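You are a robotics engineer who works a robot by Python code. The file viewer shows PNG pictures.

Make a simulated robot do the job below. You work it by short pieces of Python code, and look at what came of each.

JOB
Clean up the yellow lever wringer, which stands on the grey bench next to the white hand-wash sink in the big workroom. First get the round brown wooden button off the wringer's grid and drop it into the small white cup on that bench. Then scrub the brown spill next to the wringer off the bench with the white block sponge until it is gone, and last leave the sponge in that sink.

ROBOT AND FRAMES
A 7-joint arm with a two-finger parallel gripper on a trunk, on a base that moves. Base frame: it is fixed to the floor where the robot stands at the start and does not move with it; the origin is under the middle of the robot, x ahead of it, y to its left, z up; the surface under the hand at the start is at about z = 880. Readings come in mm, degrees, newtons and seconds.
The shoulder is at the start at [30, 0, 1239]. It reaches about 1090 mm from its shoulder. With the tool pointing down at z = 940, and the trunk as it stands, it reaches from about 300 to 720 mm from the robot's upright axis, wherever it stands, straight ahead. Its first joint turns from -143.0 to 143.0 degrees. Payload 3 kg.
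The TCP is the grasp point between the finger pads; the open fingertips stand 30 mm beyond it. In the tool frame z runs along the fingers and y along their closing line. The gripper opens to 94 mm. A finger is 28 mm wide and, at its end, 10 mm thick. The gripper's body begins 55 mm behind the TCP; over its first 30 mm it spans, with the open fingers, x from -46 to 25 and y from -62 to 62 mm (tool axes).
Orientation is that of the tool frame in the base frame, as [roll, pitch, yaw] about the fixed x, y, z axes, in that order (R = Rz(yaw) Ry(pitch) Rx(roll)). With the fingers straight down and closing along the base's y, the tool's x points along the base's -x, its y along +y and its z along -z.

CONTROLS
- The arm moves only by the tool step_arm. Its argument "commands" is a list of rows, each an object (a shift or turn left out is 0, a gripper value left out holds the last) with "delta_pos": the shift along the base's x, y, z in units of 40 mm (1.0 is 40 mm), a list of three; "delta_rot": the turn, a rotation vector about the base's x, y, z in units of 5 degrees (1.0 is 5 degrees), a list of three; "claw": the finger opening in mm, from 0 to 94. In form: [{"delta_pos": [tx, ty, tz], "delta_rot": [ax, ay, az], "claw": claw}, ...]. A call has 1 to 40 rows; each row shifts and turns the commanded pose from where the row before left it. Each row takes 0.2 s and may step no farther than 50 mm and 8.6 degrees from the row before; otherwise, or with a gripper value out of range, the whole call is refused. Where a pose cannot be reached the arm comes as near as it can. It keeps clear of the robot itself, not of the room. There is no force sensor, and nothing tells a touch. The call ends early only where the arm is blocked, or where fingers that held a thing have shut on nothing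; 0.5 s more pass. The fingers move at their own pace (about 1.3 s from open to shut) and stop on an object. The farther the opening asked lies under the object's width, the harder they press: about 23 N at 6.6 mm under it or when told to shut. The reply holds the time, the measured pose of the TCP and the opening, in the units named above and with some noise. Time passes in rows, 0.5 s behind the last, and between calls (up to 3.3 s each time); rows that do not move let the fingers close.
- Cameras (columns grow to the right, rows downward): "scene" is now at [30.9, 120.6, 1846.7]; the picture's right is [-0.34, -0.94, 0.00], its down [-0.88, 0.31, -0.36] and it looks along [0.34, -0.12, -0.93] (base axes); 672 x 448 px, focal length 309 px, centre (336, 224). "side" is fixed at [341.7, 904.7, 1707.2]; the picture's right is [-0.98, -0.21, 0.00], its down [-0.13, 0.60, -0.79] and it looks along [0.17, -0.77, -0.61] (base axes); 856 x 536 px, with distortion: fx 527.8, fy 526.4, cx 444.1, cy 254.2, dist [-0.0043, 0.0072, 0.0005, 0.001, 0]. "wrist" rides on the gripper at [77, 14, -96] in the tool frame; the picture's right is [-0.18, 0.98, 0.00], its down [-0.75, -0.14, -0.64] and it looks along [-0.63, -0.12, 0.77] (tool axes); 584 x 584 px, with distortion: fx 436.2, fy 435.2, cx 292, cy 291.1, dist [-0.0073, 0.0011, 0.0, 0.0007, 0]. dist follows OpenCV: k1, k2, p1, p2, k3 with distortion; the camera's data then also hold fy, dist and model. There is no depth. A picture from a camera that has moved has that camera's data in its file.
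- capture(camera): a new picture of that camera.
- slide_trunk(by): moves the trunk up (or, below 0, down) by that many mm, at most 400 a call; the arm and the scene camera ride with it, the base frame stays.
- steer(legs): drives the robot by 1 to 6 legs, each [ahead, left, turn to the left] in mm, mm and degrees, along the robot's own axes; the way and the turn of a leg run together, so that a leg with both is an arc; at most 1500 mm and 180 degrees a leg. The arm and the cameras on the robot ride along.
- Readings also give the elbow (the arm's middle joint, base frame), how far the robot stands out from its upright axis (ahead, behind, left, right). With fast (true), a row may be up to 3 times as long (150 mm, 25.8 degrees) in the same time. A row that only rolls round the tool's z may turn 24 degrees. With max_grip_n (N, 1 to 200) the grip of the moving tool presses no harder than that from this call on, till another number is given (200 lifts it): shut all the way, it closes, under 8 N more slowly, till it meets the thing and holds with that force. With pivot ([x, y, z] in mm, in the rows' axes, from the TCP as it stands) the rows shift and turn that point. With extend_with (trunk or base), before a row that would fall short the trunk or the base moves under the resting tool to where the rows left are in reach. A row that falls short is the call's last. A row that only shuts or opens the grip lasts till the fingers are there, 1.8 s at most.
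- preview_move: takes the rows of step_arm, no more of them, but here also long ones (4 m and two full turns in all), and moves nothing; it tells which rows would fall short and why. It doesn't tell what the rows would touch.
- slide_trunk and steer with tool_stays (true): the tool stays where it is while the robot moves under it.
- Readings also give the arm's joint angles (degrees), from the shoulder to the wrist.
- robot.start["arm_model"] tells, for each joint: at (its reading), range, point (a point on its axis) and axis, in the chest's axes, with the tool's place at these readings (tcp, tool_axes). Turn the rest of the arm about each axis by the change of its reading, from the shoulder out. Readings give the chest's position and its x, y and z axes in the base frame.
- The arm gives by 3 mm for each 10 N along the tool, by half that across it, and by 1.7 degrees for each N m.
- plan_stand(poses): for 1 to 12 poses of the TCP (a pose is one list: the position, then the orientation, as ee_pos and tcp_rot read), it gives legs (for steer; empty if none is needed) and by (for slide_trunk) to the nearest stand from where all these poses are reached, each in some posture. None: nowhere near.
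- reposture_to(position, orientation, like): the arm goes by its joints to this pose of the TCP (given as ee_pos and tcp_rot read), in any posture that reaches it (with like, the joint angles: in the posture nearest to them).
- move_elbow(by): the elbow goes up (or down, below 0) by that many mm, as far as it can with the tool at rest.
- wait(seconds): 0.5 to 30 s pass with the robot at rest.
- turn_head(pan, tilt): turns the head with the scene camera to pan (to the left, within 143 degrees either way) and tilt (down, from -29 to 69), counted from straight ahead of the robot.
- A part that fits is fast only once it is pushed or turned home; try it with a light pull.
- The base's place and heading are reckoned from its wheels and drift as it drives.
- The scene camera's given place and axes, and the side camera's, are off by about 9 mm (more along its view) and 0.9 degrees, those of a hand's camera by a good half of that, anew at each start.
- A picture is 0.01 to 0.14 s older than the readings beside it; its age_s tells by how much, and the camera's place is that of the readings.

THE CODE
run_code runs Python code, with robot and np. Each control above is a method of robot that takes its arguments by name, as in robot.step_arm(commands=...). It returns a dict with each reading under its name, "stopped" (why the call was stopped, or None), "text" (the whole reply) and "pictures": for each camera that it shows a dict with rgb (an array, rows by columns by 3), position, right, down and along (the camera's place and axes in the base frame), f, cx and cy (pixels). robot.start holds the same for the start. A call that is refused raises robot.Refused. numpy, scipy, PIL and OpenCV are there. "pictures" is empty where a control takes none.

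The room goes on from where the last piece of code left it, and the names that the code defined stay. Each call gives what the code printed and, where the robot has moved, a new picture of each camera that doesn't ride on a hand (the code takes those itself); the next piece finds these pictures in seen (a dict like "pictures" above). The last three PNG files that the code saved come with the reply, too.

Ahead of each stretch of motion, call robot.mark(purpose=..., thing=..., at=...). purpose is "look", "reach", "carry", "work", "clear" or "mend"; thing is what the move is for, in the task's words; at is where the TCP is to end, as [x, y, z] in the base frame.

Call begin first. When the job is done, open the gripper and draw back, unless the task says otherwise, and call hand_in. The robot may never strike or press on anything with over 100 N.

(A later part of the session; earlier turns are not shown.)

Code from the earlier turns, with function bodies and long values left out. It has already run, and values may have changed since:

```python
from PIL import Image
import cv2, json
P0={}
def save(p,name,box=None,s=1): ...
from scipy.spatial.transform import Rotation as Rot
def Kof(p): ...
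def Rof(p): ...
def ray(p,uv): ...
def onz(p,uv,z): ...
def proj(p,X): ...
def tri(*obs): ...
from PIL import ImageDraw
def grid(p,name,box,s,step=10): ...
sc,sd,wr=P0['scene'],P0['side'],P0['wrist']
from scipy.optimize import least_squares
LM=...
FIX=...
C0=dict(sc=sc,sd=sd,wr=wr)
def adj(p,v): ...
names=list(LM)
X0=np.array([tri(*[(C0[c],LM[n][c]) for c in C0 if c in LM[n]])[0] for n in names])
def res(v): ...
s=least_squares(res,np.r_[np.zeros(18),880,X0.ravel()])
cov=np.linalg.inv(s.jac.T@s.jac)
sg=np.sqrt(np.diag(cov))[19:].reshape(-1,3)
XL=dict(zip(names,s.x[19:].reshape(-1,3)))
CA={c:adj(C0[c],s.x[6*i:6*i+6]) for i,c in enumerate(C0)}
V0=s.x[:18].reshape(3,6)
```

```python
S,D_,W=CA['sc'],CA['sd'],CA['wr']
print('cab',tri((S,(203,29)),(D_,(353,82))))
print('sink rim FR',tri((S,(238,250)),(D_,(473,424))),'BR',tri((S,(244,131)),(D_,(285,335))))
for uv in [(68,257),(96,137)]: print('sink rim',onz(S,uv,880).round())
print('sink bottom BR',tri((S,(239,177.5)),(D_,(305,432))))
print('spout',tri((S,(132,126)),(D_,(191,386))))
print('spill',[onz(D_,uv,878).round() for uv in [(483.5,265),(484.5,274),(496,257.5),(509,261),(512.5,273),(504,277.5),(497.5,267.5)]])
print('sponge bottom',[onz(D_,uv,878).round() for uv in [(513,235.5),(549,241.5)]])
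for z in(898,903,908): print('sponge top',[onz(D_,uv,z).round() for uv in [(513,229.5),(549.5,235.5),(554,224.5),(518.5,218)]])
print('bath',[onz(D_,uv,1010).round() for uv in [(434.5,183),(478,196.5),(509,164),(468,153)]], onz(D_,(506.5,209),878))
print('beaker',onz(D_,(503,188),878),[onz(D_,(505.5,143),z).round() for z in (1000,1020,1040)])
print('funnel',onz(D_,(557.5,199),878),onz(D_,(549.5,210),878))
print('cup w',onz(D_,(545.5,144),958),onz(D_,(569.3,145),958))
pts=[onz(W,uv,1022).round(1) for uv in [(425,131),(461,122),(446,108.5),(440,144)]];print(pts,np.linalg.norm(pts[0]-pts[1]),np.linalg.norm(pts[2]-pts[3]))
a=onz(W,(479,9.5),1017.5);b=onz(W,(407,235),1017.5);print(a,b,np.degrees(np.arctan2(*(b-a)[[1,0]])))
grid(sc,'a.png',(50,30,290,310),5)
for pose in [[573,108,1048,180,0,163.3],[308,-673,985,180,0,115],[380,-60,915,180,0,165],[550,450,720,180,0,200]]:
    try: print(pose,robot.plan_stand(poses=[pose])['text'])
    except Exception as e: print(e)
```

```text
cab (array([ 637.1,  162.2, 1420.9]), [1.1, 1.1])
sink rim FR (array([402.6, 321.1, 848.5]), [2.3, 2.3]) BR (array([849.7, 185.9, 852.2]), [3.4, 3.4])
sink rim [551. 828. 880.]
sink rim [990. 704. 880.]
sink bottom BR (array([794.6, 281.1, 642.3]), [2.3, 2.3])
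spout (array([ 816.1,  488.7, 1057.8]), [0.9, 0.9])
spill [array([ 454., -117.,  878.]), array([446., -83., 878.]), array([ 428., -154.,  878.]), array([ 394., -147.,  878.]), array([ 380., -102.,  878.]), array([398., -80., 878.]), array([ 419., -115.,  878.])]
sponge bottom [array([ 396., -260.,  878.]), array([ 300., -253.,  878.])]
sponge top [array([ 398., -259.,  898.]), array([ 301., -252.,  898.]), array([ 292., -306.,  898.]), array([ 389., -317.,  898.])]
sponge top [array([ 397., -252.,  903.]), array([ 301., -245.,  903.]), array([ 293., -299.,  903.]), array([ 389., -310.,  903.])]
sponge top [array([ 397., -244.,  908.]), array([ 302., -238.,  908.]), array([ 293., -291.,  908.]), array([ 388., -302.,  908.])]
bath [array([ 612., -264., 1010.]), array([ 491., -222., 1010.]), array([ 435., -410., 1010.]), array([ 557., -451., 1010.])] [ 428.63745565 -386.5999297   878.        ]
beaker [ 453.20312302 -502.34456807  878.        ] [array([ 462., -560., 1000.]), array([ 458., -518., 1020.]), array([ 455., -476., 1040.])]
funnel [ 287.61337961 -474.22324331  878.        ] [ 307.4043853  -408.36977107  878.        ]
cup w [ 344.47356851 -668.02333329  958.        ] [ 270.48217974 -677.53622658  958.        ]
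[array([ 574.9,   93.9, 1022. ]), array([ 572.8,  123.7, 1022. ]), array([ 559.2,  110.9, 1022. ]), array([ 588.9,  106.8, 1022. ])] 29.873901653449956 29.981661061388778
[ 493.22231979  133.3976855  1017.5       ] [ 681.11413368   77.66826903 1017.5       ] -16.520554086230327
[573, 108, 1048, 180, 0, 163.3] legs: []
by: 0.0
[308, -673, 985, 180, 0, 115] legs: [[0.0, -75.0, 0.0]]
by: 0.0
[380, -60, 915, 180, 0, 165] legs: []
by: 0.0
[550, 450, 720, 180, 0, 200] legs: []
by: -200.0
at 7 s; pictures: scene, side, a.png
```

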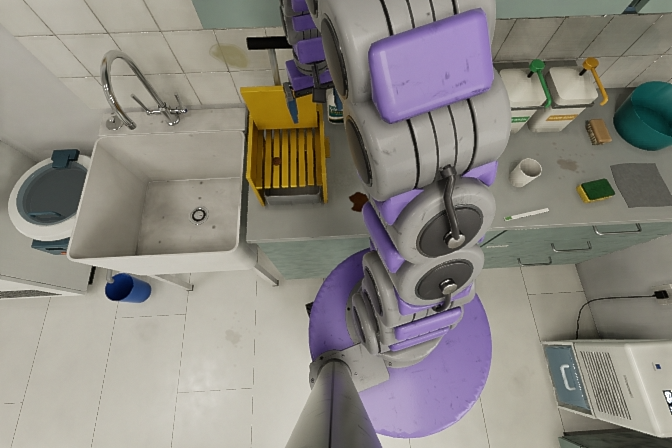

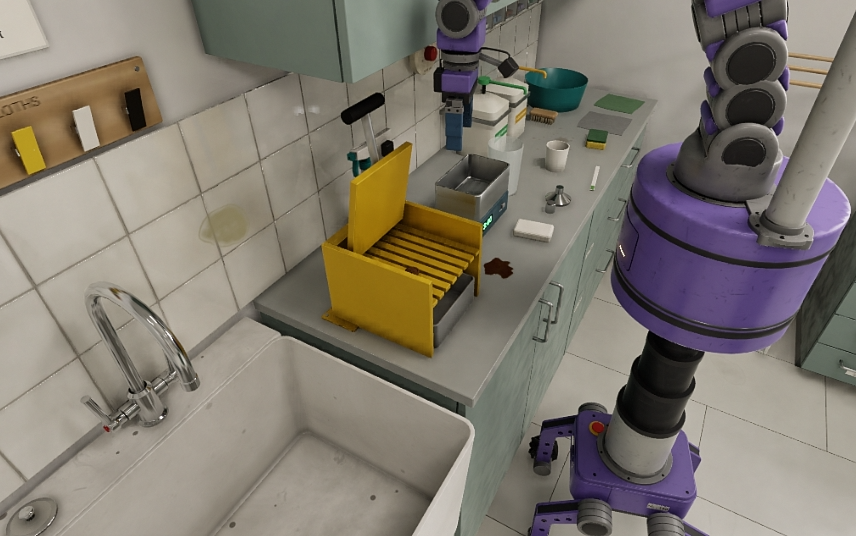

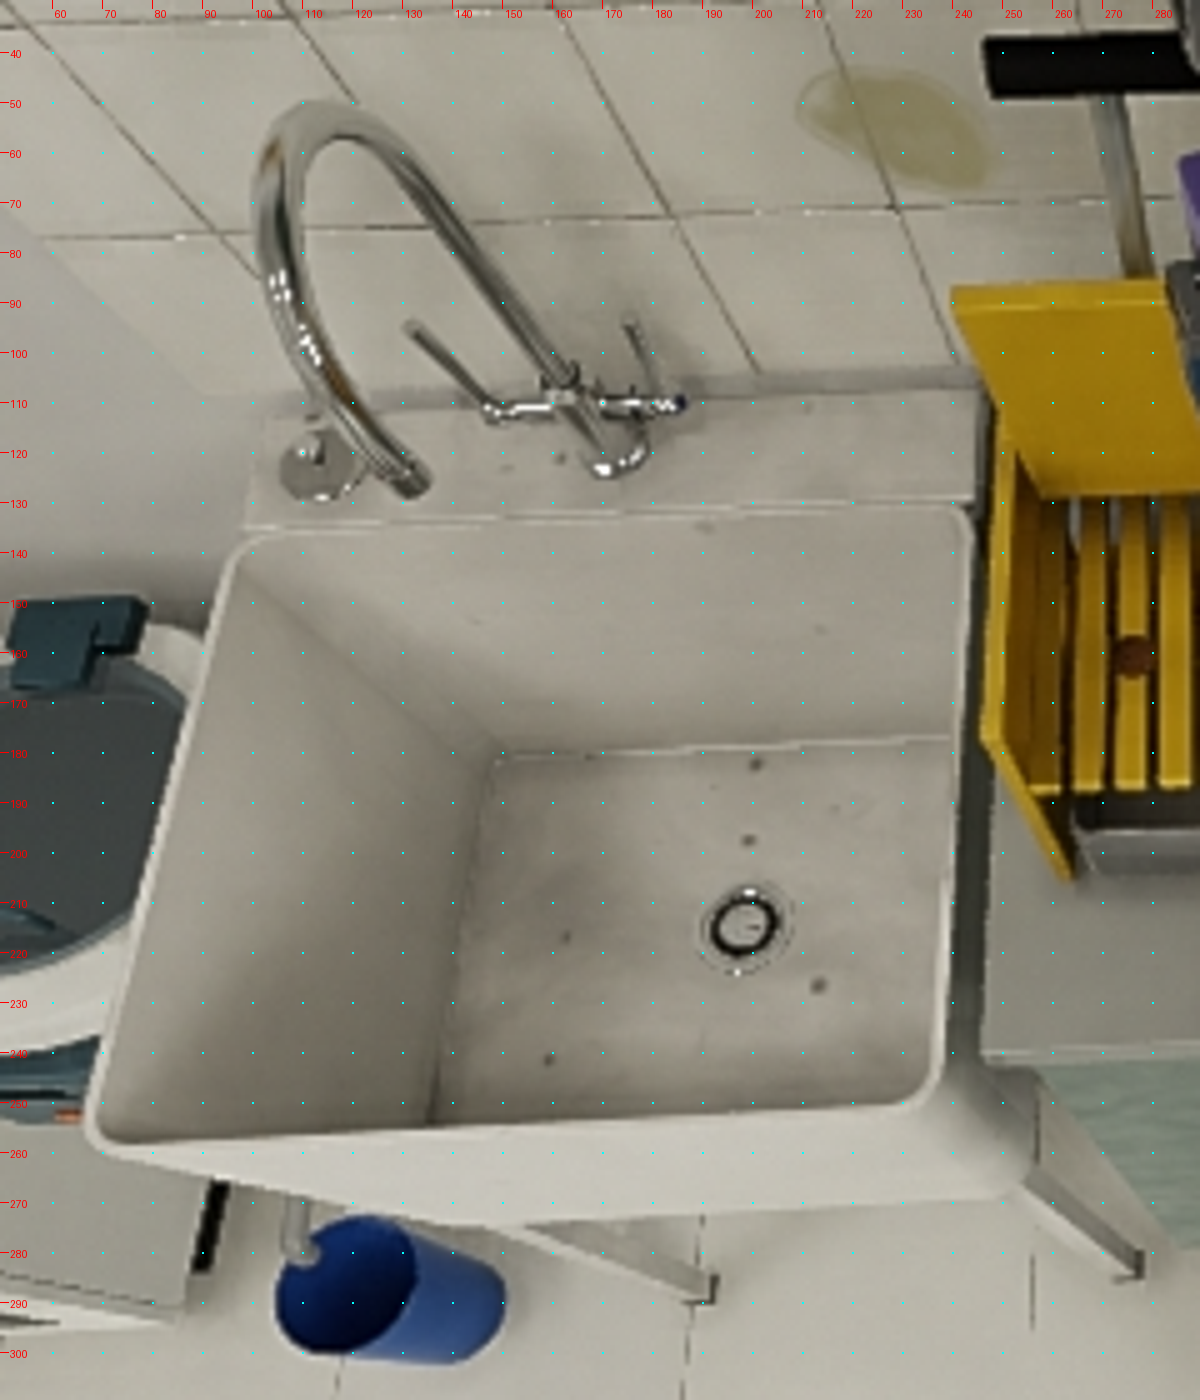

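```python
def Rtool(yaw,lean=0,az=0):
    R=Rot.from_euler('xyz',[180,0,yaw],degrees=True)
    # lean: tips swing outward toward azimuth az
    ax=np.array([np.sin(np.radians(az)),-np.cos(np.radians(az)),0])
    return Rot.from_rotvec(ax*np.radians(lean))*R
cur=dict(p=np.array([503.8,-9.6,1298.3]),R=Rtool(180),g=94.)
def mkrows(Ps,Rs,Gs=None,c=None):
    c=c or cur;p,R=c['p'],c['R'];rows=[]
    for i,(P,Q) in enumerate(zip(Ps,Rs)):
        r={'delta_pos':[float(x) for x in (np.array(P)-p)/40],'delta_rot':[float(x) for x in np.degrees((Q*R.inv()).as_rotvec())/5]}
        if Gs is not None and Gs[i] is not None: r['claw']=float(Gs[i])
        rows.append(r);p,R=np.array(P,float),Q
    return rows
from scipy.spatial.transform import Slerp
from scipy.ndimage import gaussian_filter1d
def path(wps,step=35,rstep=6,blend=25,c=None,nmin=2):
    c=c or cur
    P=np.array([c['p']]+[w[0] for w in wps],float);Rs=Rot.concatenate([c['R']]+[w[1] for w in wps])
    L=np.array([max(np.linalg.norm(P[i+1]-P[i]),np.degrees((Rs[i+1]*Rs[i].inv()).magnitude())*step/rstep,1e-3) for i in range(len(P)-1)])
    s=np.r_[0,np.cumsum(L)];N=max(int(s[-1]),10);t=np.linspace(0,s[-1],N+1)
    Q=np.array([np.interp(t,s,P[:,k]) for k in range(3)]).T
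    if len(wps)>1 and blend>0:
        E=np.r_[2*Q[0]-Q[:0:-1],Q,2*Q[-1]-Q[-2::-1]];Q=gaussian_filter1d(E,blend,axis=0,mode='nearest')[N:2*N+1]
    n=max(nmin,int(np.ceil(s[-1]/step+1.5)))
    w=np.minimum(1,np.minimum((np.arange(n)+1)/2.5,(n-np.arange(n))/3));u=np.cumsum(w)/w.sum()*s[-1];u[-1]=s[-1];u=np.minimum(u,s[-1])
    Ps=np.array([np.interp(u,t,Q[:,k]) for k in range(3)]).T;Ps[-1]=P[-1]
    return Ps,list(Slerp(s,Rs)(u))
def brief(r): print({k:r.get(k) for k in ['stopped','t','ee_pos','tcp_rot','finger_gap','joint angles','elbow','trunk travel left (down, up)']})
def go(wps,claw=None,clawat=0,kw={},**k):
    Ps,Rs=path(wps,**k);G=[None]*len(Ps)
    if claw is not None: G[min(clawat,len(G)-1)]=claw
    r=robot.step_arm(commands=mkrows(Ps,Rs,G),**kw)
    cur['p'],cur['R']=Ps[-1].copy(),Rs[-1]
    if r['stopped']: print(r['text'])
    print(len(Ps),'rows; aim',Ps[-1].round(1));brief(r);return r
def prev(wps):
    r=robot.preview_move(commands=mkrows([w[0] for w in wps],[w[1] for w in wps]));print(r['text']);return r
RB=Rtool(163.4)
base=[([573,108,1110],RB),([573,108,1048],RB),([560,110,1150],RB),([480,-250,1150],Rtool(145))]
for lean in (0,8,15):
    print(lean);prev(base+[([308,-673,1050],Rtool(125,lean,-65)),([308,-673,985],Rtool(125,lean,-65))])
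```

```text
0
would fall short: row 6 (row 6: joint 2 at its end (1 is at the shoulder); short by 54.0 mm and 0.0 degrees; the last pose is in reach with the trunk moved by -100.0 mm; with extend_with the robot looks for a place from which the rows are in reach)
8
every row is in reach
15
every row is in reach
at 10 s; pictures: scene, side
```

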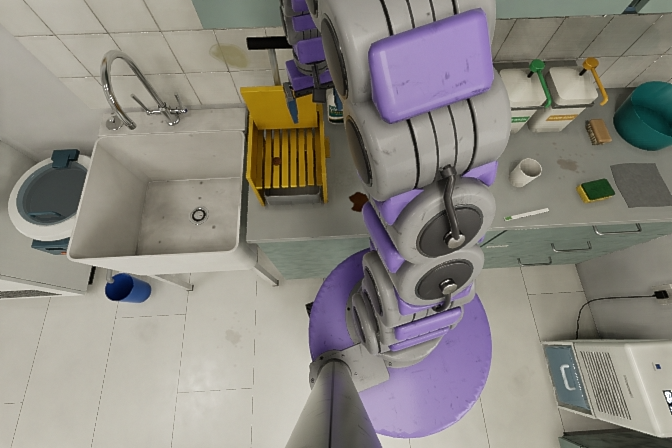

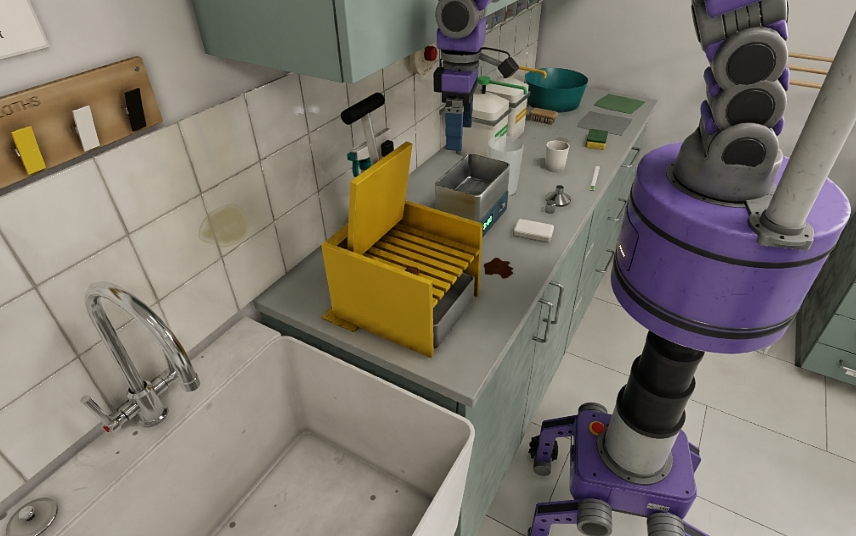

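```python
robot.mark(purpose='reach',thing='round brown wooden button',at=[573,108,1048])
r=go([([535,95,1170],Rtool(167)),([571,108,1115],RB),([573,108,1085],RB)],claw=50,blend=20)
w1=robot.capture(camera='wrist');W1=w1['pictures']['wrist'];print(w1.get('ee_pos'),w1.get('tcp_rot'))
grid(W1,'a.png',(0,0,584,584),2,40)
```

```text
10 rows; aim [ 573.  108. 1085.]
{'stopped': None, 't': 13.6, 'ee_pos': [571.3, 105.1, 1087.3], 'tcp_rot': [-180.0, -0.1, 163.4], 'finger_gap': 50.4, 'joint angles': [-2.0, 19.0, -9.5, 21.2, 16.8, 12.5, 21.3], 'elbow': [444.8, 96.0, 1512.2], 'trunk travel left (down, up)': [-331.0, 59.0]}
None None
at 14 s; pictures: scene, side, a.png
```

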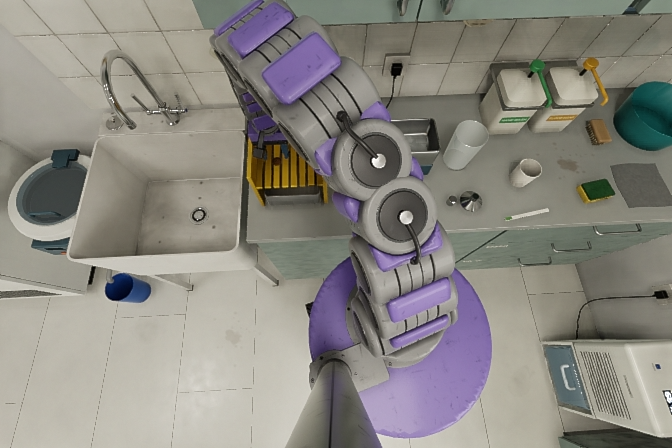

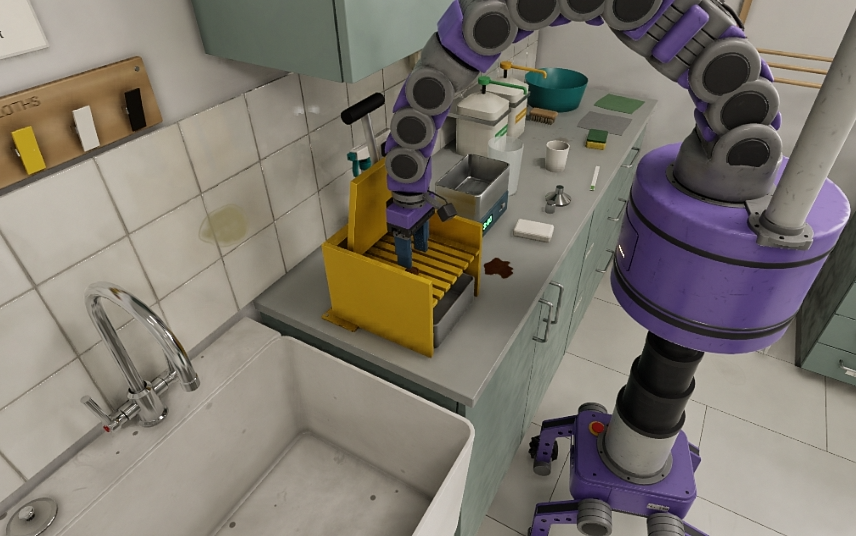

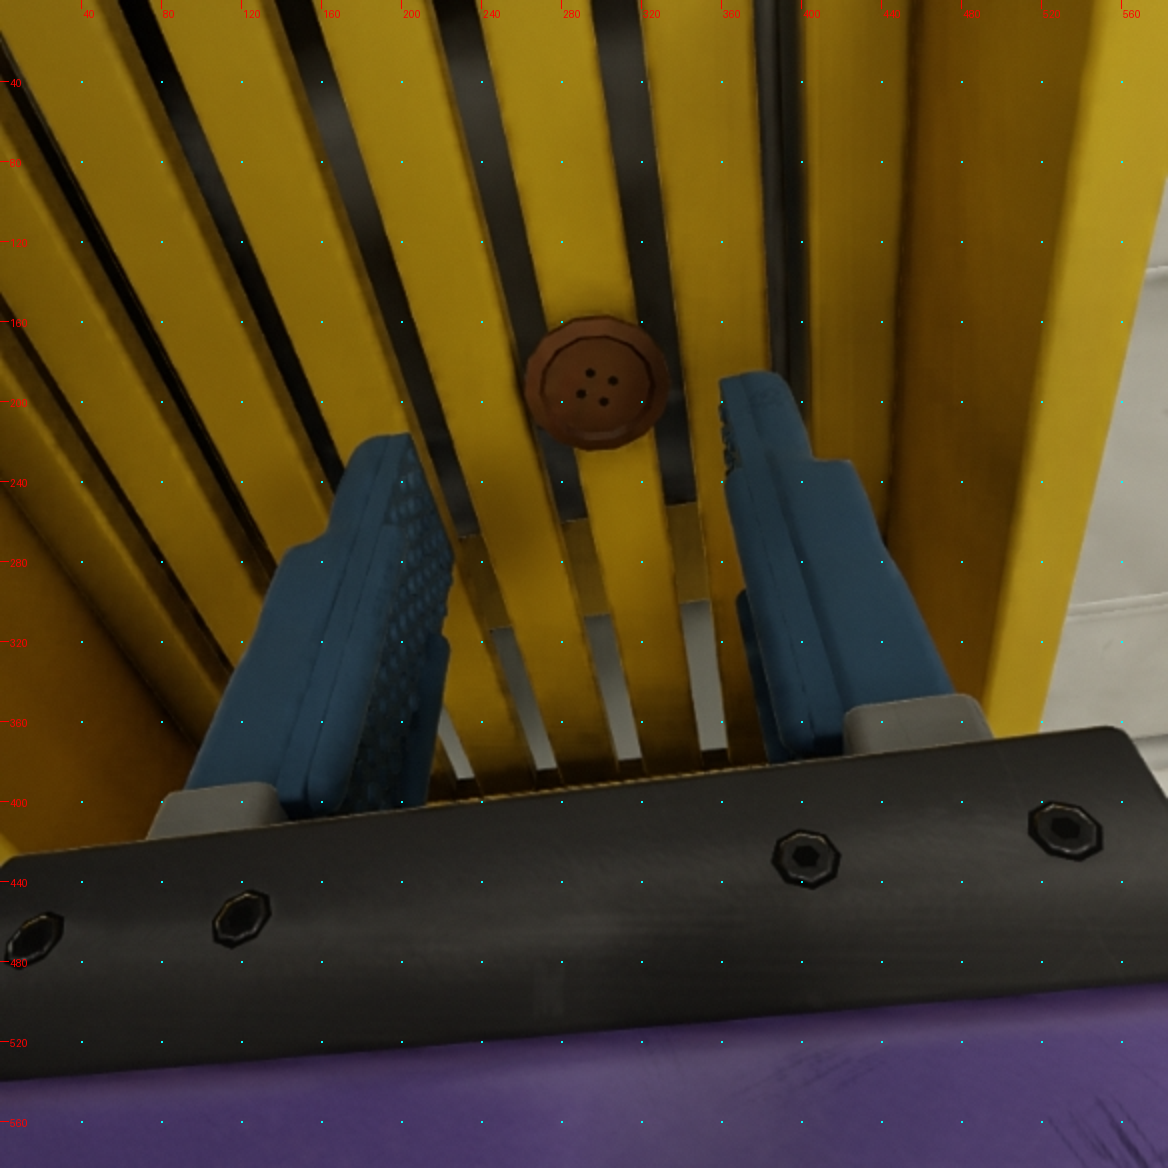

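```python
Rt0=Rot.from_euler('xyz',[-180,-0.1,180],degrees=True).as_matrix()
Rct=Rt0.T@Rof(wr); pct=Rt0.T@(wr['position']-np.array([503.8,-9.6,1298.3]));print(pct)
def toolpose(p):
    Rt=Rof(p)@Rct.T;return p['position']-Rt@pct,Rt
for i in range(3):
    q=robot.capture(camera='wrist')['pictures']['wrist'];print(toolpose(q)[0].round(1))
print(toolpose(W1)[0])
VW=np.r_[Rt0.T@V0[2,:3],Rt0.T@V0[2,3:]]
def adjw(p,v=None):
    v=VW if v is None else v
    t,Rt=toolpose(p);return adj(p,np.r_[Rt@v[:3],Rt@v[3:]])
A1=adjw(W1);t1,Rt1=toolpose(W1)
print(proj(A1,[t1+Rt1@np.array(x) for x in [(14,25.2,30),(14,-25.2,30),(-14,-25.2,30)]]))
print(tri((A1,(297.8,192.8)),(W,(442.8,126.7))),tri((A1,(297.8,192.8)),(W,(442.8,126.7)),(D_,(411.7,269.3))))
U=np.array([np.cos(np.radians(-16.6)),np.sin(np.radians(-16.6)),0]);V=np.array([-U[1],U[0],0])
def ortho(p,z,u0,u1,v0,v1,s=4):
    uu,vv=np.meshgrid(np.arange(u1,u0,-1/s),np.arange(v1,v0,-1/s),indexing='ij')
    X=uu[...,None]*U+vv[...,None]*V+np.array([0,0,z])
    Xc=(X-p['position'])@Rof(p);x=Xc[...,0]/Xc[...,2];y=Xc[...,1]/Xc[...,2];K,D=Kof(p);r2=x*x+y*y;k=1+D[0]*r2+D[1]*r2*r2
    xd=x*k+2*D[2]*x*y+D[3]*(r2+2*x*x);yd=y*k+D[2]*(r2+2*y*y)+2*D[3]*x*y
    return cv2.remap(np.asarray(p['rgb']).astype(np.uint8),(K[0,0]*xd+K[0,2]).astype(np.float32),(K[1,1]*yd+K[1,2]).astype(np.float32),cv2.INTER_CUBIC)
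ims=[]
for z in (1014,1017,1020):
    a=ortho(W,z,480,500,180,340,7);b=ortho(A1,z,480,500,180,340,7);ims+=[a,b,np.zeros((10,a.shape[1],3),np.uint8)]
Image.fromarray(np.vstack(ims)).save('a.png')
for z in(1020,1023,1026):
  for p in (W,A1):
    o=ortho(p,z,495,545,245,295,8).astype(float)
    m=((o[...,0]>1.5*o[...,1])&(o[...,2]>0.17*o[...,0])&(o[...,0]>35)).astype(np.uint8)
    m=cv2.morphologyEx(m,cv2.MORPH_OPEN,np.ones((7,7)))
    c=max(cv2.findContours(m,cv2.RETR_EXTERNAL,cv2.CHAIN_APPROX_NONE)[0],key=cv2.contourArea);(x,y),(a,b),_=cv2.fitEllipse(cv2.convexHull(c))
    print(z,round(545-y/8,1),round(295-x/8,1),round(a/8,1),round(b/8,1))
Image.fromarray(np.hstack([ortho(p,1023,495,545,245,295,10) for p in (W,A1)])).save('b.png')
grid(seen['side'],'c.png',(350,170,470,310),8)
```

```text
[ 76.46760984  12.9        -95.96668508]
[ 570.3  107.5 1087.7]
[ 570.3  107.5 1087.7]
[ 570.3  107.5 1087.7]
[ 570.41180745  107.45808472 1087.81995269]
[[358.49757701 188.95291543]
 [205.39137574 214.98412356]
 [228.80297905 280.2298927 ]]
(array([ 574.9,  109.4, 1019.2]), [0.3, 0.3]) (array([ 573.3,  109.1, 1023.3]), [1.3, 0.8, 0.7])
1020 519.7 268.8 28.4 30.9
1020 517.6 267.2 16.2 20.1
1023 518.7 267.7 28.2 30.7
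1023 515.5 267.9 16.0 18.3
1026 517.9 266.5 28.0 30.6
1026 514.2 267.9 15.5 17.8
at 17 s; pictures: a.png, b.png, c.png
```

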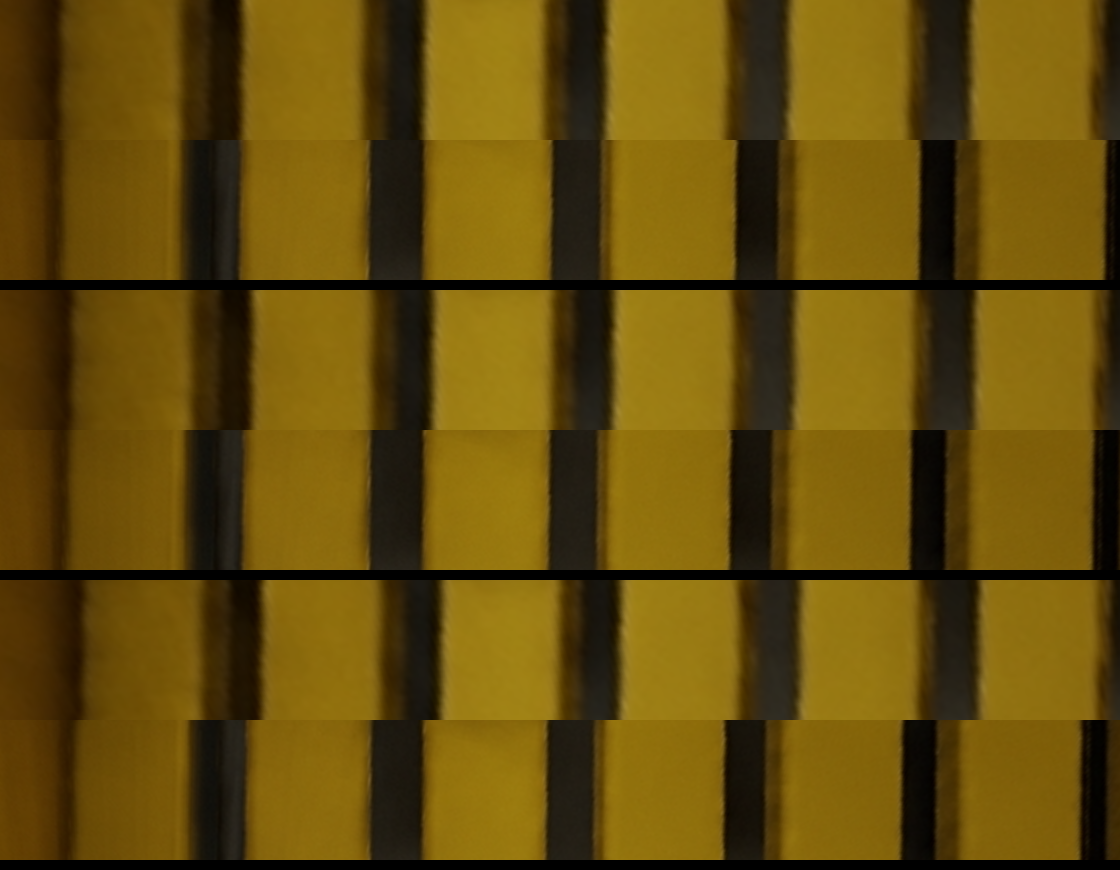

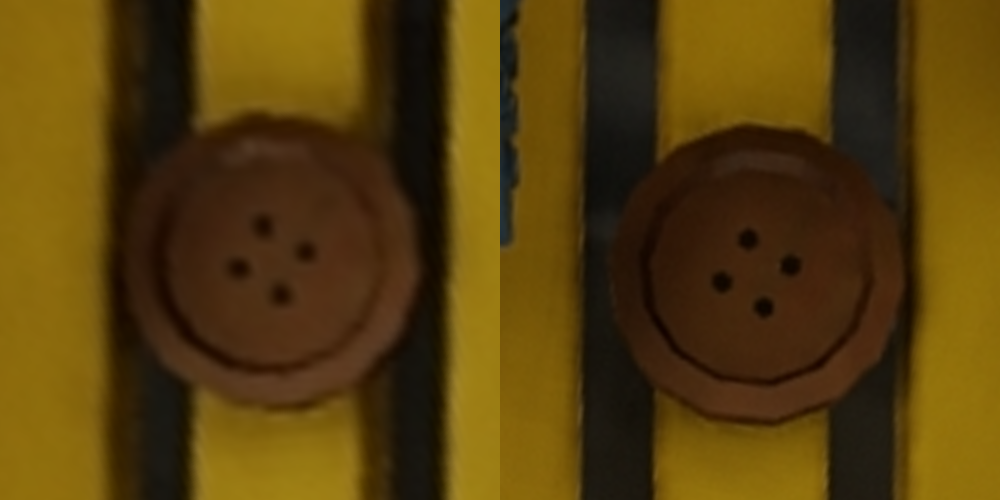

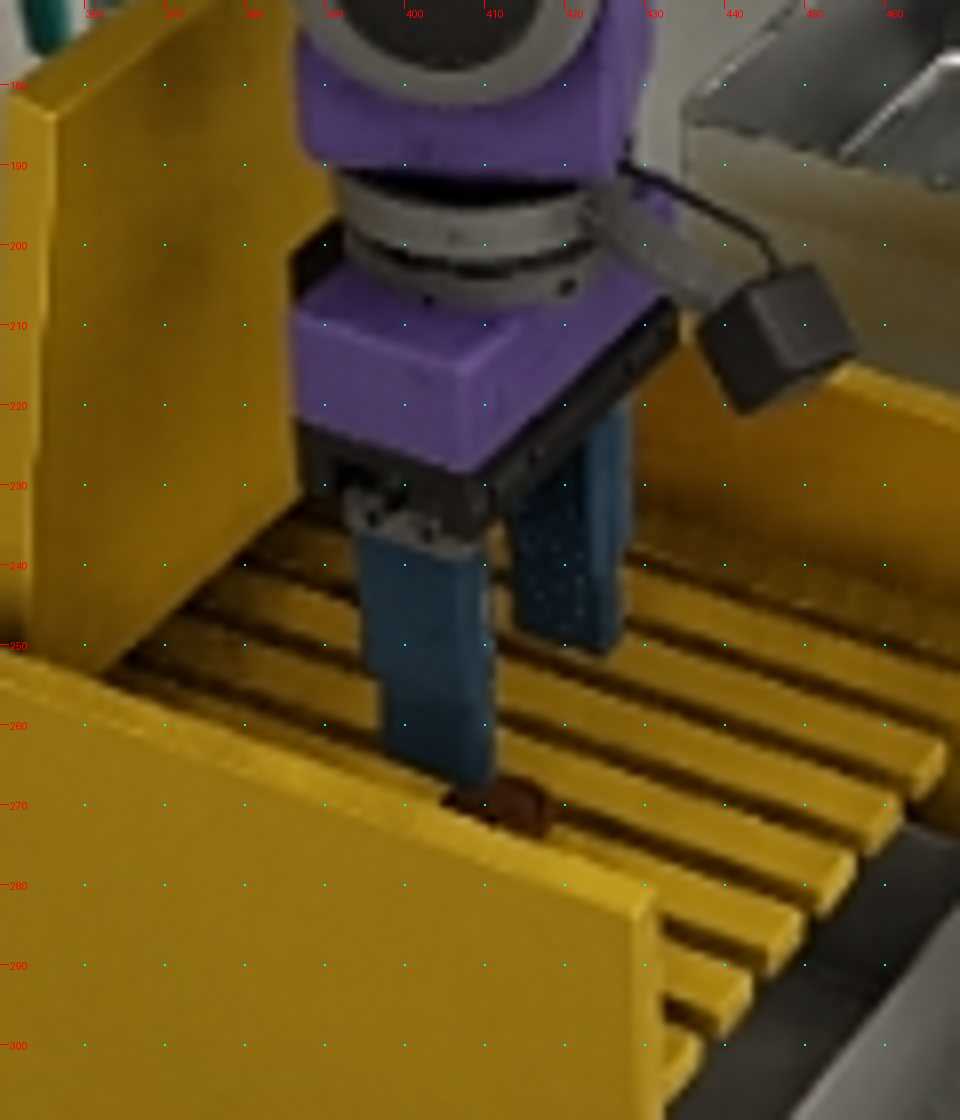

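```python
pct=np.array([76.8,13.8,-96.])
t0,Rt0b=toolpose(wr);t1,Rt1=toolpose(W1);print(t0,t1)
LM['button']['w1']=(297.8,192.8)
FIX=[('sd',t0+Rt0b@[0,57,30],(453.5,149.5),.8),('sc',t0+Rt0b@[14,52,30],(295.7,122.5),1),
('wr',t0+Rt0b@[14,47,30],(428,177),2),('wr',t0+Rt0b@[14,-47,30],(144.5,227),2),('wr',t0+Rt0b@[-14,-47,30],(172,286),4),
('w1',t1+Rt1@[14,25.2,30],(359.5,189),2),('w1',t1+Rt1@[14,-25.2,30],(204.5,216),2),('w1',t1+Rt1@[-14,-25.2,30],(226,278),4),
('sd',t1+Rt1@[0,35,30],(403.1,266.4),.6),('sd',t1+Rt1@[0,-25.2,30],(419,249.5),.6)]
# slat edge samples (from the top-down strips at z=1014): (wr col, w1 col)
edges=[(243,240),(425,423),(607,609),(790,794),(971,979),(363,369),(546,552),(728,736),(911,920)]
EO=[(proj(W,490*U+(340-a/7)*V+[0,0,1014])[0],proj(A1,490*U+(340-b/7)*V+[0,0,1014])[0]) for a,b in edges]
WC=dict(wr=wr,w1=W1)
def cams(v):
    C=dict(sc=adj(sc,v[:6]),sd=adj(sd,v[6:12]));C.update({k:adjw(p,v[12:18]) for k,p in WC.items()});return C
def res2(v):
    C=cams(v);X=v[20:].reshape(-1,3);r=[]
    for i,s in enumerate([1,1,.55]): r+=list(v[6*i:6*i+3]/(6*s))+list(v[6*i+3:6*i+6]/(.55*s))
    r.append((v[18]-880)/4)
    for n,x in zip(names,X):
        for c in C:
            if c in LM[n]: r+=list((proj(C[c],x)[0]-LM[n][c])/(1.5 if c[0]=='w' else .6))
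        if 'z' in LM[n]: r.append((x[2]-v[18])/1.5)
        if n in('s2','s3','s4'): r.append((x[2]-v[19])/1.)
    for a,b in EO: r.append((onz(C['wr'],a,v[19])-onz(C['w1'],b,v[19]))@V/.7)
    for c,x,uv,s in FIX: r+=list((proj(C[c],np.array(x))[0]-uv)/s)
    return np.array(r)
s2=least_squares(res2,np.r_[s.x[:12],VW,878,1016,s.x[19:]])
cov=np.sqrt(np.diag(np.linalg.inv(s2.jac.T@s2.jac)))
print(s2.cost,s2.x[:18].reshape(3,6).round(2),'bench,grid',s2.x[18:20],cov[18:20])
XL=dict(zip(names,s2.x[20:].reshape(-1,3)));print(XL['button'],XL['cup'])
VW=s2.x[12:18];CA=cams(s2.x);S,D_,W=CA['sc'],CA['sd'],CA['wr']
```

```text
[ 504.13619298  -10.50498599 1298.25546955] [ 570.47036407  106.5003927  1087.78691614]
14.160560002408818 [[-3.   -3.42 -1.24  0.    0.72 -0.48]
 [-3.32 -0.33 -3.11 -0.09  0.29  0.02]
 [ 3.79  1.51 -1.05 -0.5   0.06 -0.06]] bench,grid [ 878.96207368 1017.97356342] [2.12753073 1.14868246]
[ 572.6945597   109.23999679 1023.93099641] [ 307.09051919 -671.7841073   958.88485804]
at 17 s; pictures: none, as the robot has not moved
```

```python
cur['p']=t1.copy()
robot.mark(purpose='reach',thing='round brown wooden button',at=[573,109,1047.5])
r=go([([573,109,1047.5],RB)],step=14)
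def wcap(name=None):
    p=robot.capture(camera='wrist')['pictures']['wrist'];print('tcp by cam',toolpose(p)[0].round(1))
    if name: grid(p,name,(0,0,584,584),2,40)
    return p
W2=wcap('a.png')
```

```text
5 rows; aim [ 573.   109.  1047.5]
{'stopped': None, 't': 18.4, 'ee_pos': [574.2, 108.2, 1050.5], 'tcp_rot': [-180.0, 0.0, 163.5], 'finger_gap': 50.4, 'joint angles': [-1.2, 20.8, -10.1, 20.5, 16.2, 11.7, 22.5], 'elbow': [459.1, 98.3, 1481.3], 'trunk travel left (down, up)': [-331.0, 59.0]}
tcp by cam [ 574.9  109.  1051.3]
at 18 s; pictures: scene, side, a.png
```

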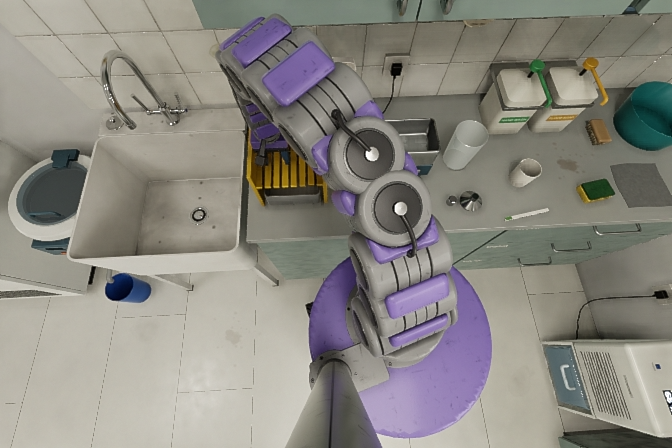

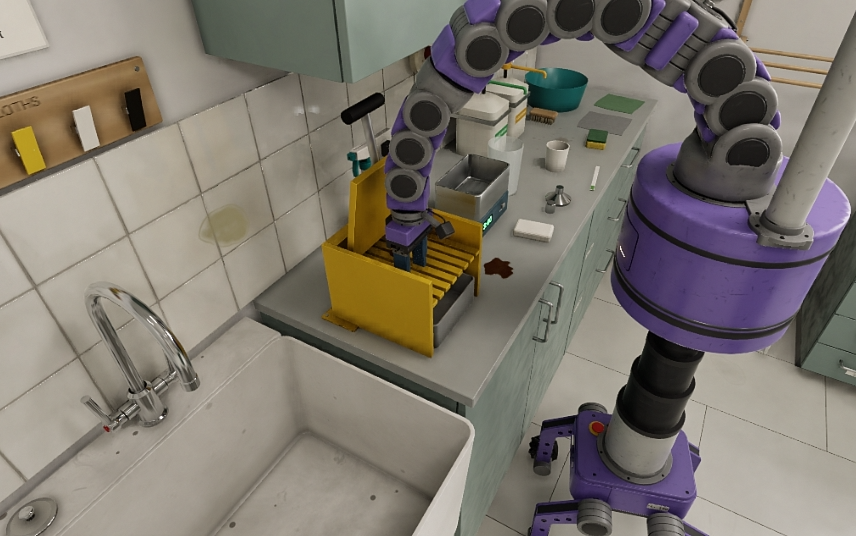

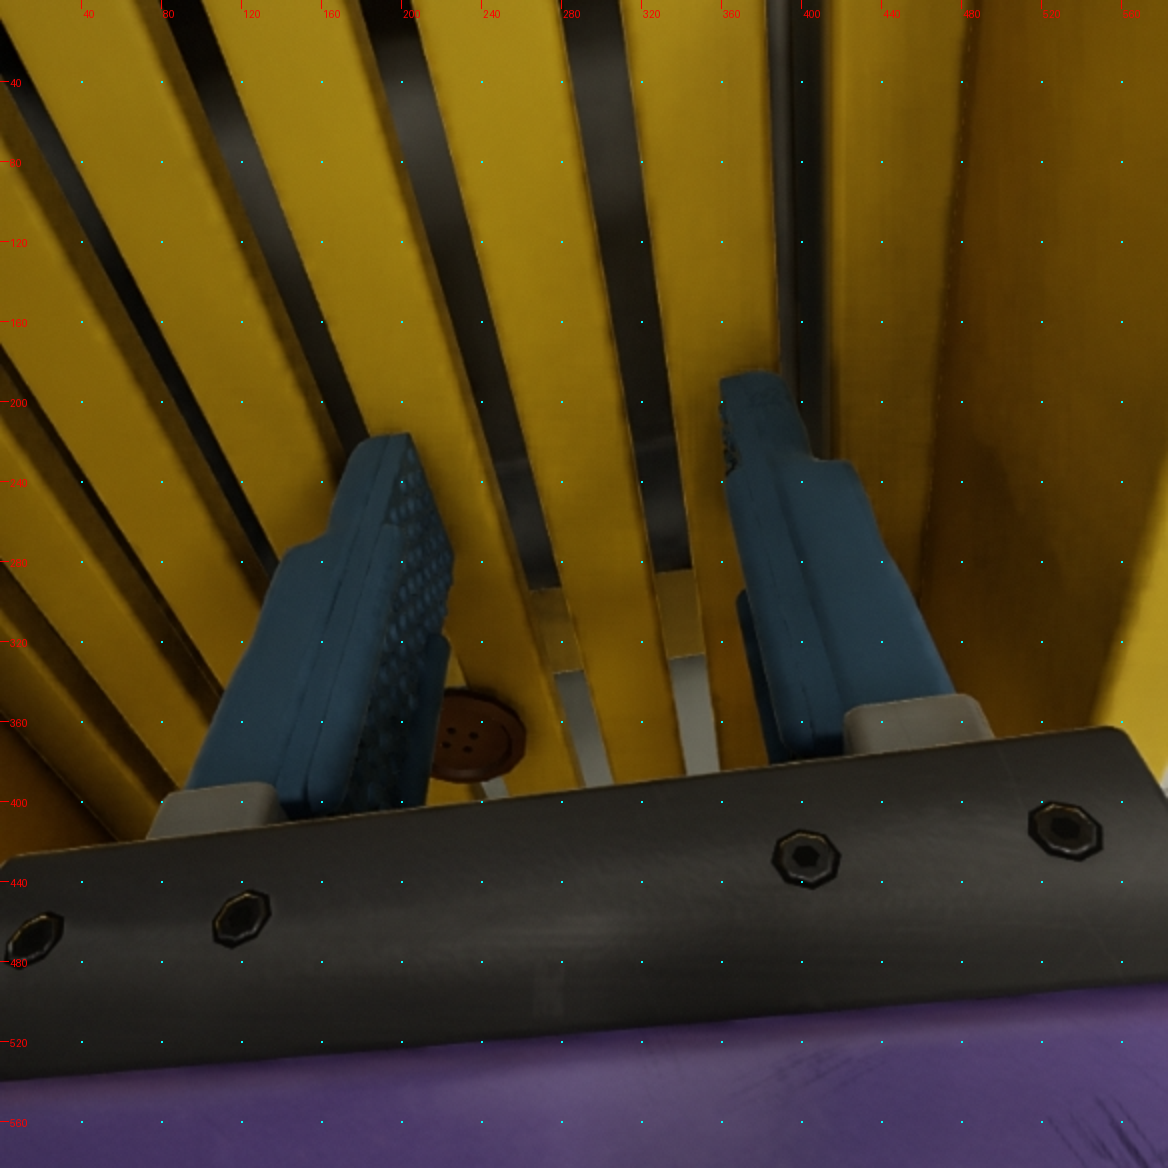

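```python
W3=wcap();A3=adjw(W3)
grid(W3,'a.png',(160,300,320,430),7,10)
for z in (1019,1023):
    X=onz(A3,(230,368.5),z);print(X.round(1),X@U,X@V)
p=robot.capture(camera='side')['pictures']['side'];grid(p,'b.png',(330,130,490,310),7)
p=robot.capture(camera='scene')['pictures']['scene'];grid(p,'c.png',(230,70,340,210),7)
for n in ['pl_tfr','pl_tfl','pl_bfr','pl_tbr','lw_tf','rw_bf']: print(n,(XL[n]@U).round(1),(XL[n]@V).round(1),XL[n][2].round(1))
t3=toolpose(W3)[0];print(t3@U,t3@V)
```

```text
tcp by cam [ 574.9  109.  1051.4]
[ 626.1   52.7 1019. ] 584.9922973553785 229.3458377442213
[ 622.3   55.6 1023. ] 580.4879345813138 231.02957057689915
pl_tfr 592.0 136.7 1229.3
pl_tfl 595.0 321.9 1229.9
pl_bfr 624.5 136.9 1039.4
pl_tbr 603.4 136.8 1232.5
lw_tf 433.7 342.9 1078.0
rw_bf 433.0 130.0 879.4
519.8019397553172 268.7496285596569
at 22 s; pictures: a.png, b.png, c.png
```

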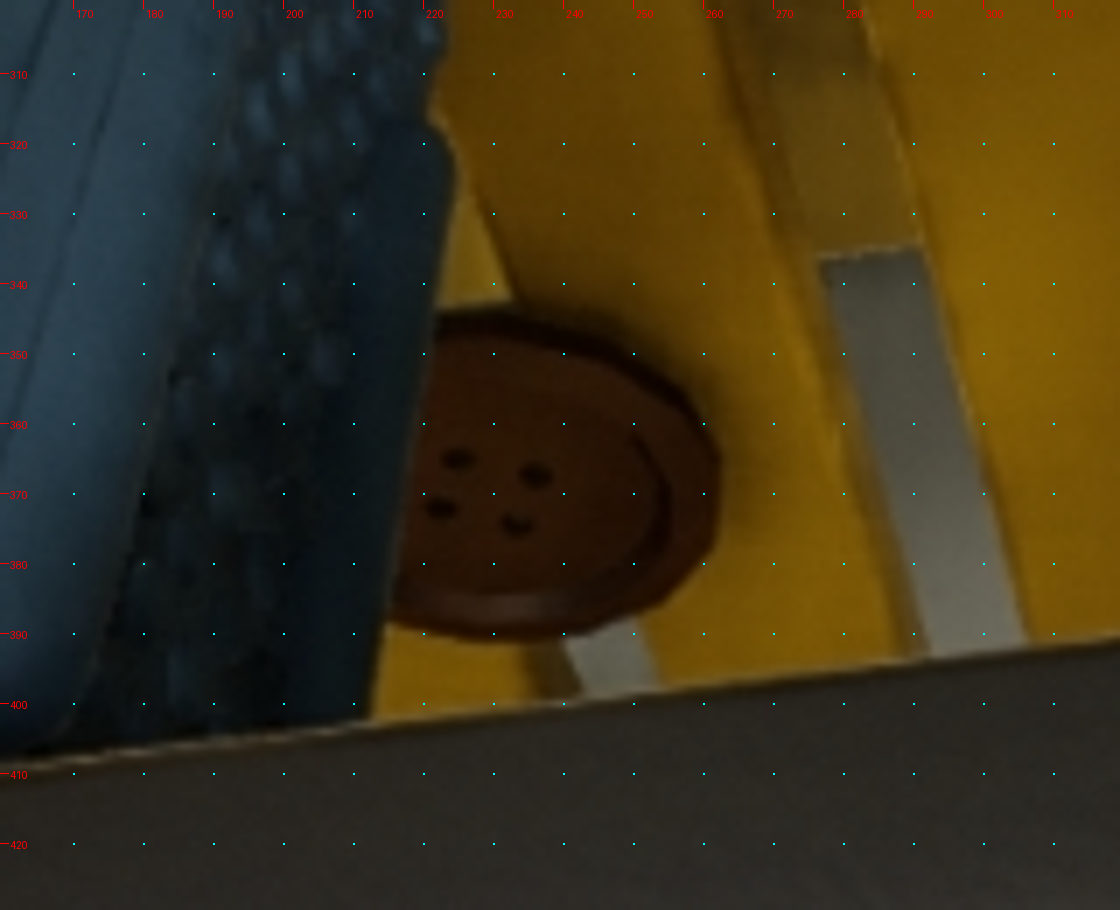

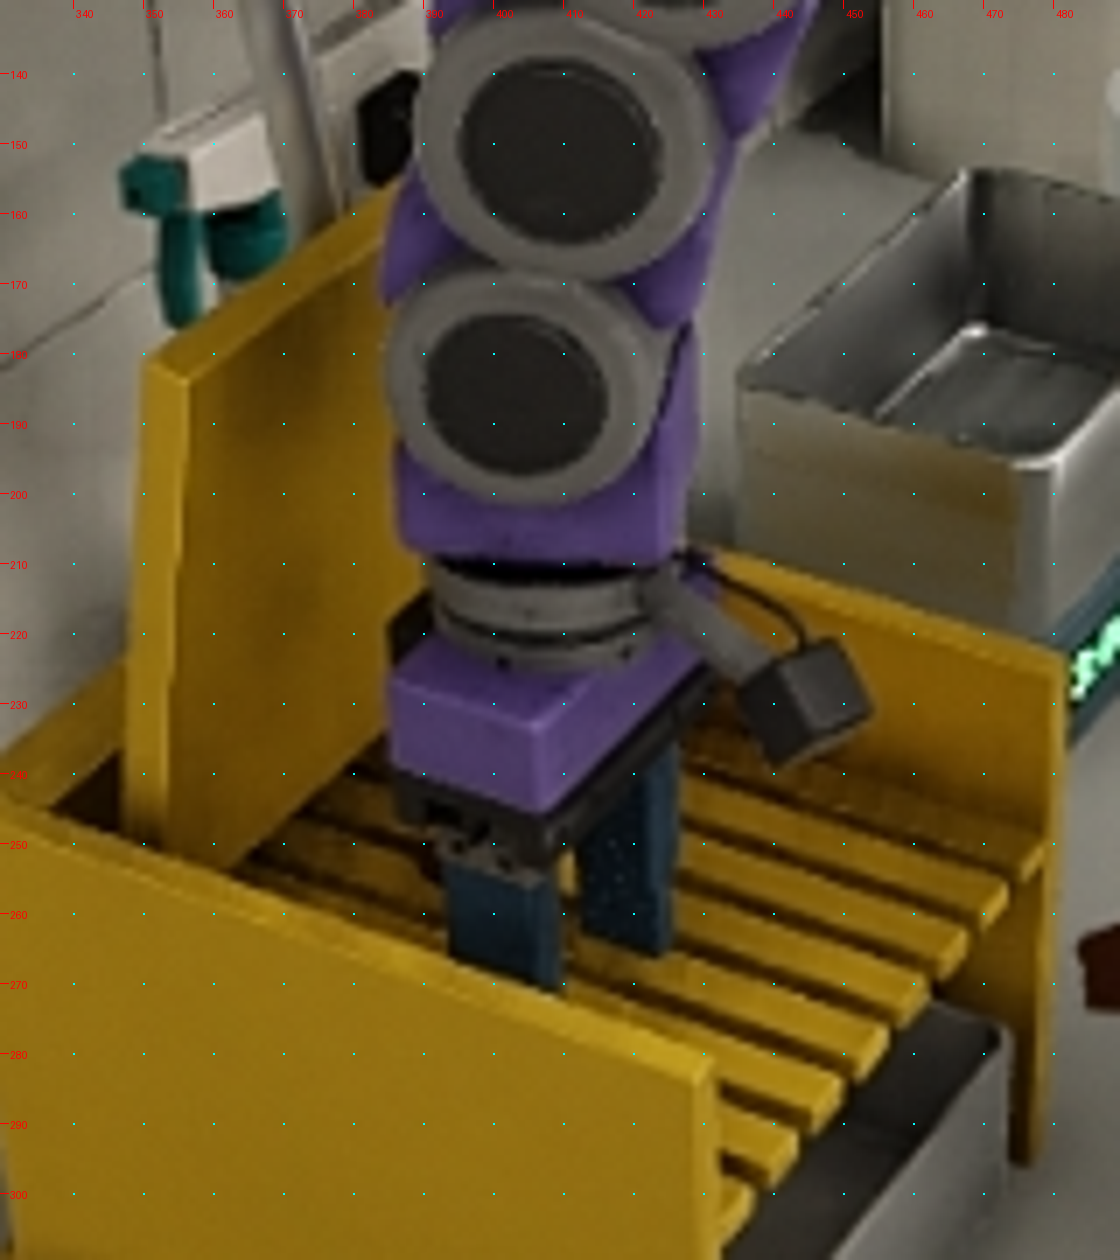

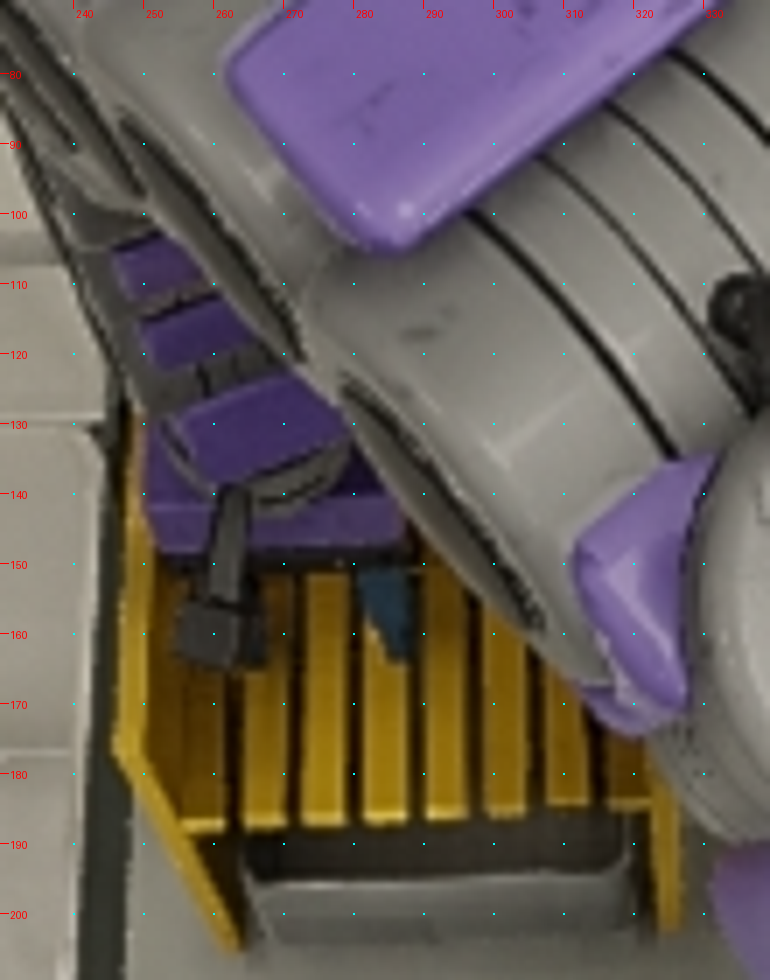

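```python
def slat_edges(p,z,u0,u1,v0=205,v1=312):
    o=ortho(p,z,u0,u1,v0,v1,20).astype(float);y=(o[...,0]-o[...,2]).mean(0);g=gaussian_filter1d(y,5,order=1)
    from scipy.signal import find_peaks
    a=find_peaks(g,height=g.max()*.35,distance=300)[0];b=find_peaks(-g,height=-g.min()*.3,distance=300)[0]
    return (v1-a/20).round(1),(v1-b/20).round(1)
for z in (1014,1017,1020,1022):
    print(z)
    for p in (W,adjw(W1),A3): print('  ',*slat_edges(p,z,478,495))
# body corner seen in the start side picture
for uv in [(433.5,91),(441,92),(441.5,101)]:
    o,d=ray(D_,uv)
    print(uv,[(Rt0b.T@(o+d*(t0[1]+y-o[1])/d[1]-t0)).round() for y in (0,25,55)])
Image.fromarray(ortho(A3,1022,470,620,190,320,7)).save('a.png')
print(robot.preview_move(commands=[{'delta_pos':[0,0,0]}]))
```

```text
1014
   [306.5 280.2 254.  227.9] [311.  288.6 262.5 236.4 210.2]
   [305.1 278.8 253.4 228. ] [286.7 260.6 234.1 207.8]
   [305.2 278.8 253.6 228.2] [286.6 260.2 233.7 207. ]
1017
   [305.1 279.  253.  227. ] [309.6 287.4 261.4 235.6 209.6]
   [304.6 278.8 253.9 229. ] [286.6 260.9 234.9 209. ]
   [304.7 278.9 254.2 229.5 205.4] [286.6 260.8 234.8 208.7]
1020
   [303.6 277.8 252.  226.2] [311.5 286.  260.4 234.6 209. ]
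   [304.2 278.8 254.4 229.9 205.6] [311.6 286.5 261.2 235.8 210.3]
   [304.2 279.  254.9 230.7 206.8] [311.4 286.5 261.2 236.  210.4]
1022
   [302.7 277.  251.4 225.8] [310.8 285.2 259.6 234.  208.5]
   [304.  278.8 254.6 230.5 206.4] [311.6 286.4 261.4 236.2 211.2]
   [303.9 279.  255.3 231.6 208. ] [311.4 286.4 261.6 236.6 211.6]
(433.5, 91) [array([-49.,  -0., -55.]), array([-43.,  25., -64.]), array([-36.,  55., -76.])]
(441, 92) [array([-35.,  -0., -54.]), array([-29.,  25., -63.]), array([-23.,  55., -75.])]
(441.5, 101) [array([-34.,  -0., -37.]), array([-29.,  25., -47.]), array([-22.,  55., -59.])]
{'stopped': None, 'text': 'every row is in reach', 'every row is in reach': '', 'pictures': {}}
at 26 s; pictures: scene, side, a.png
```

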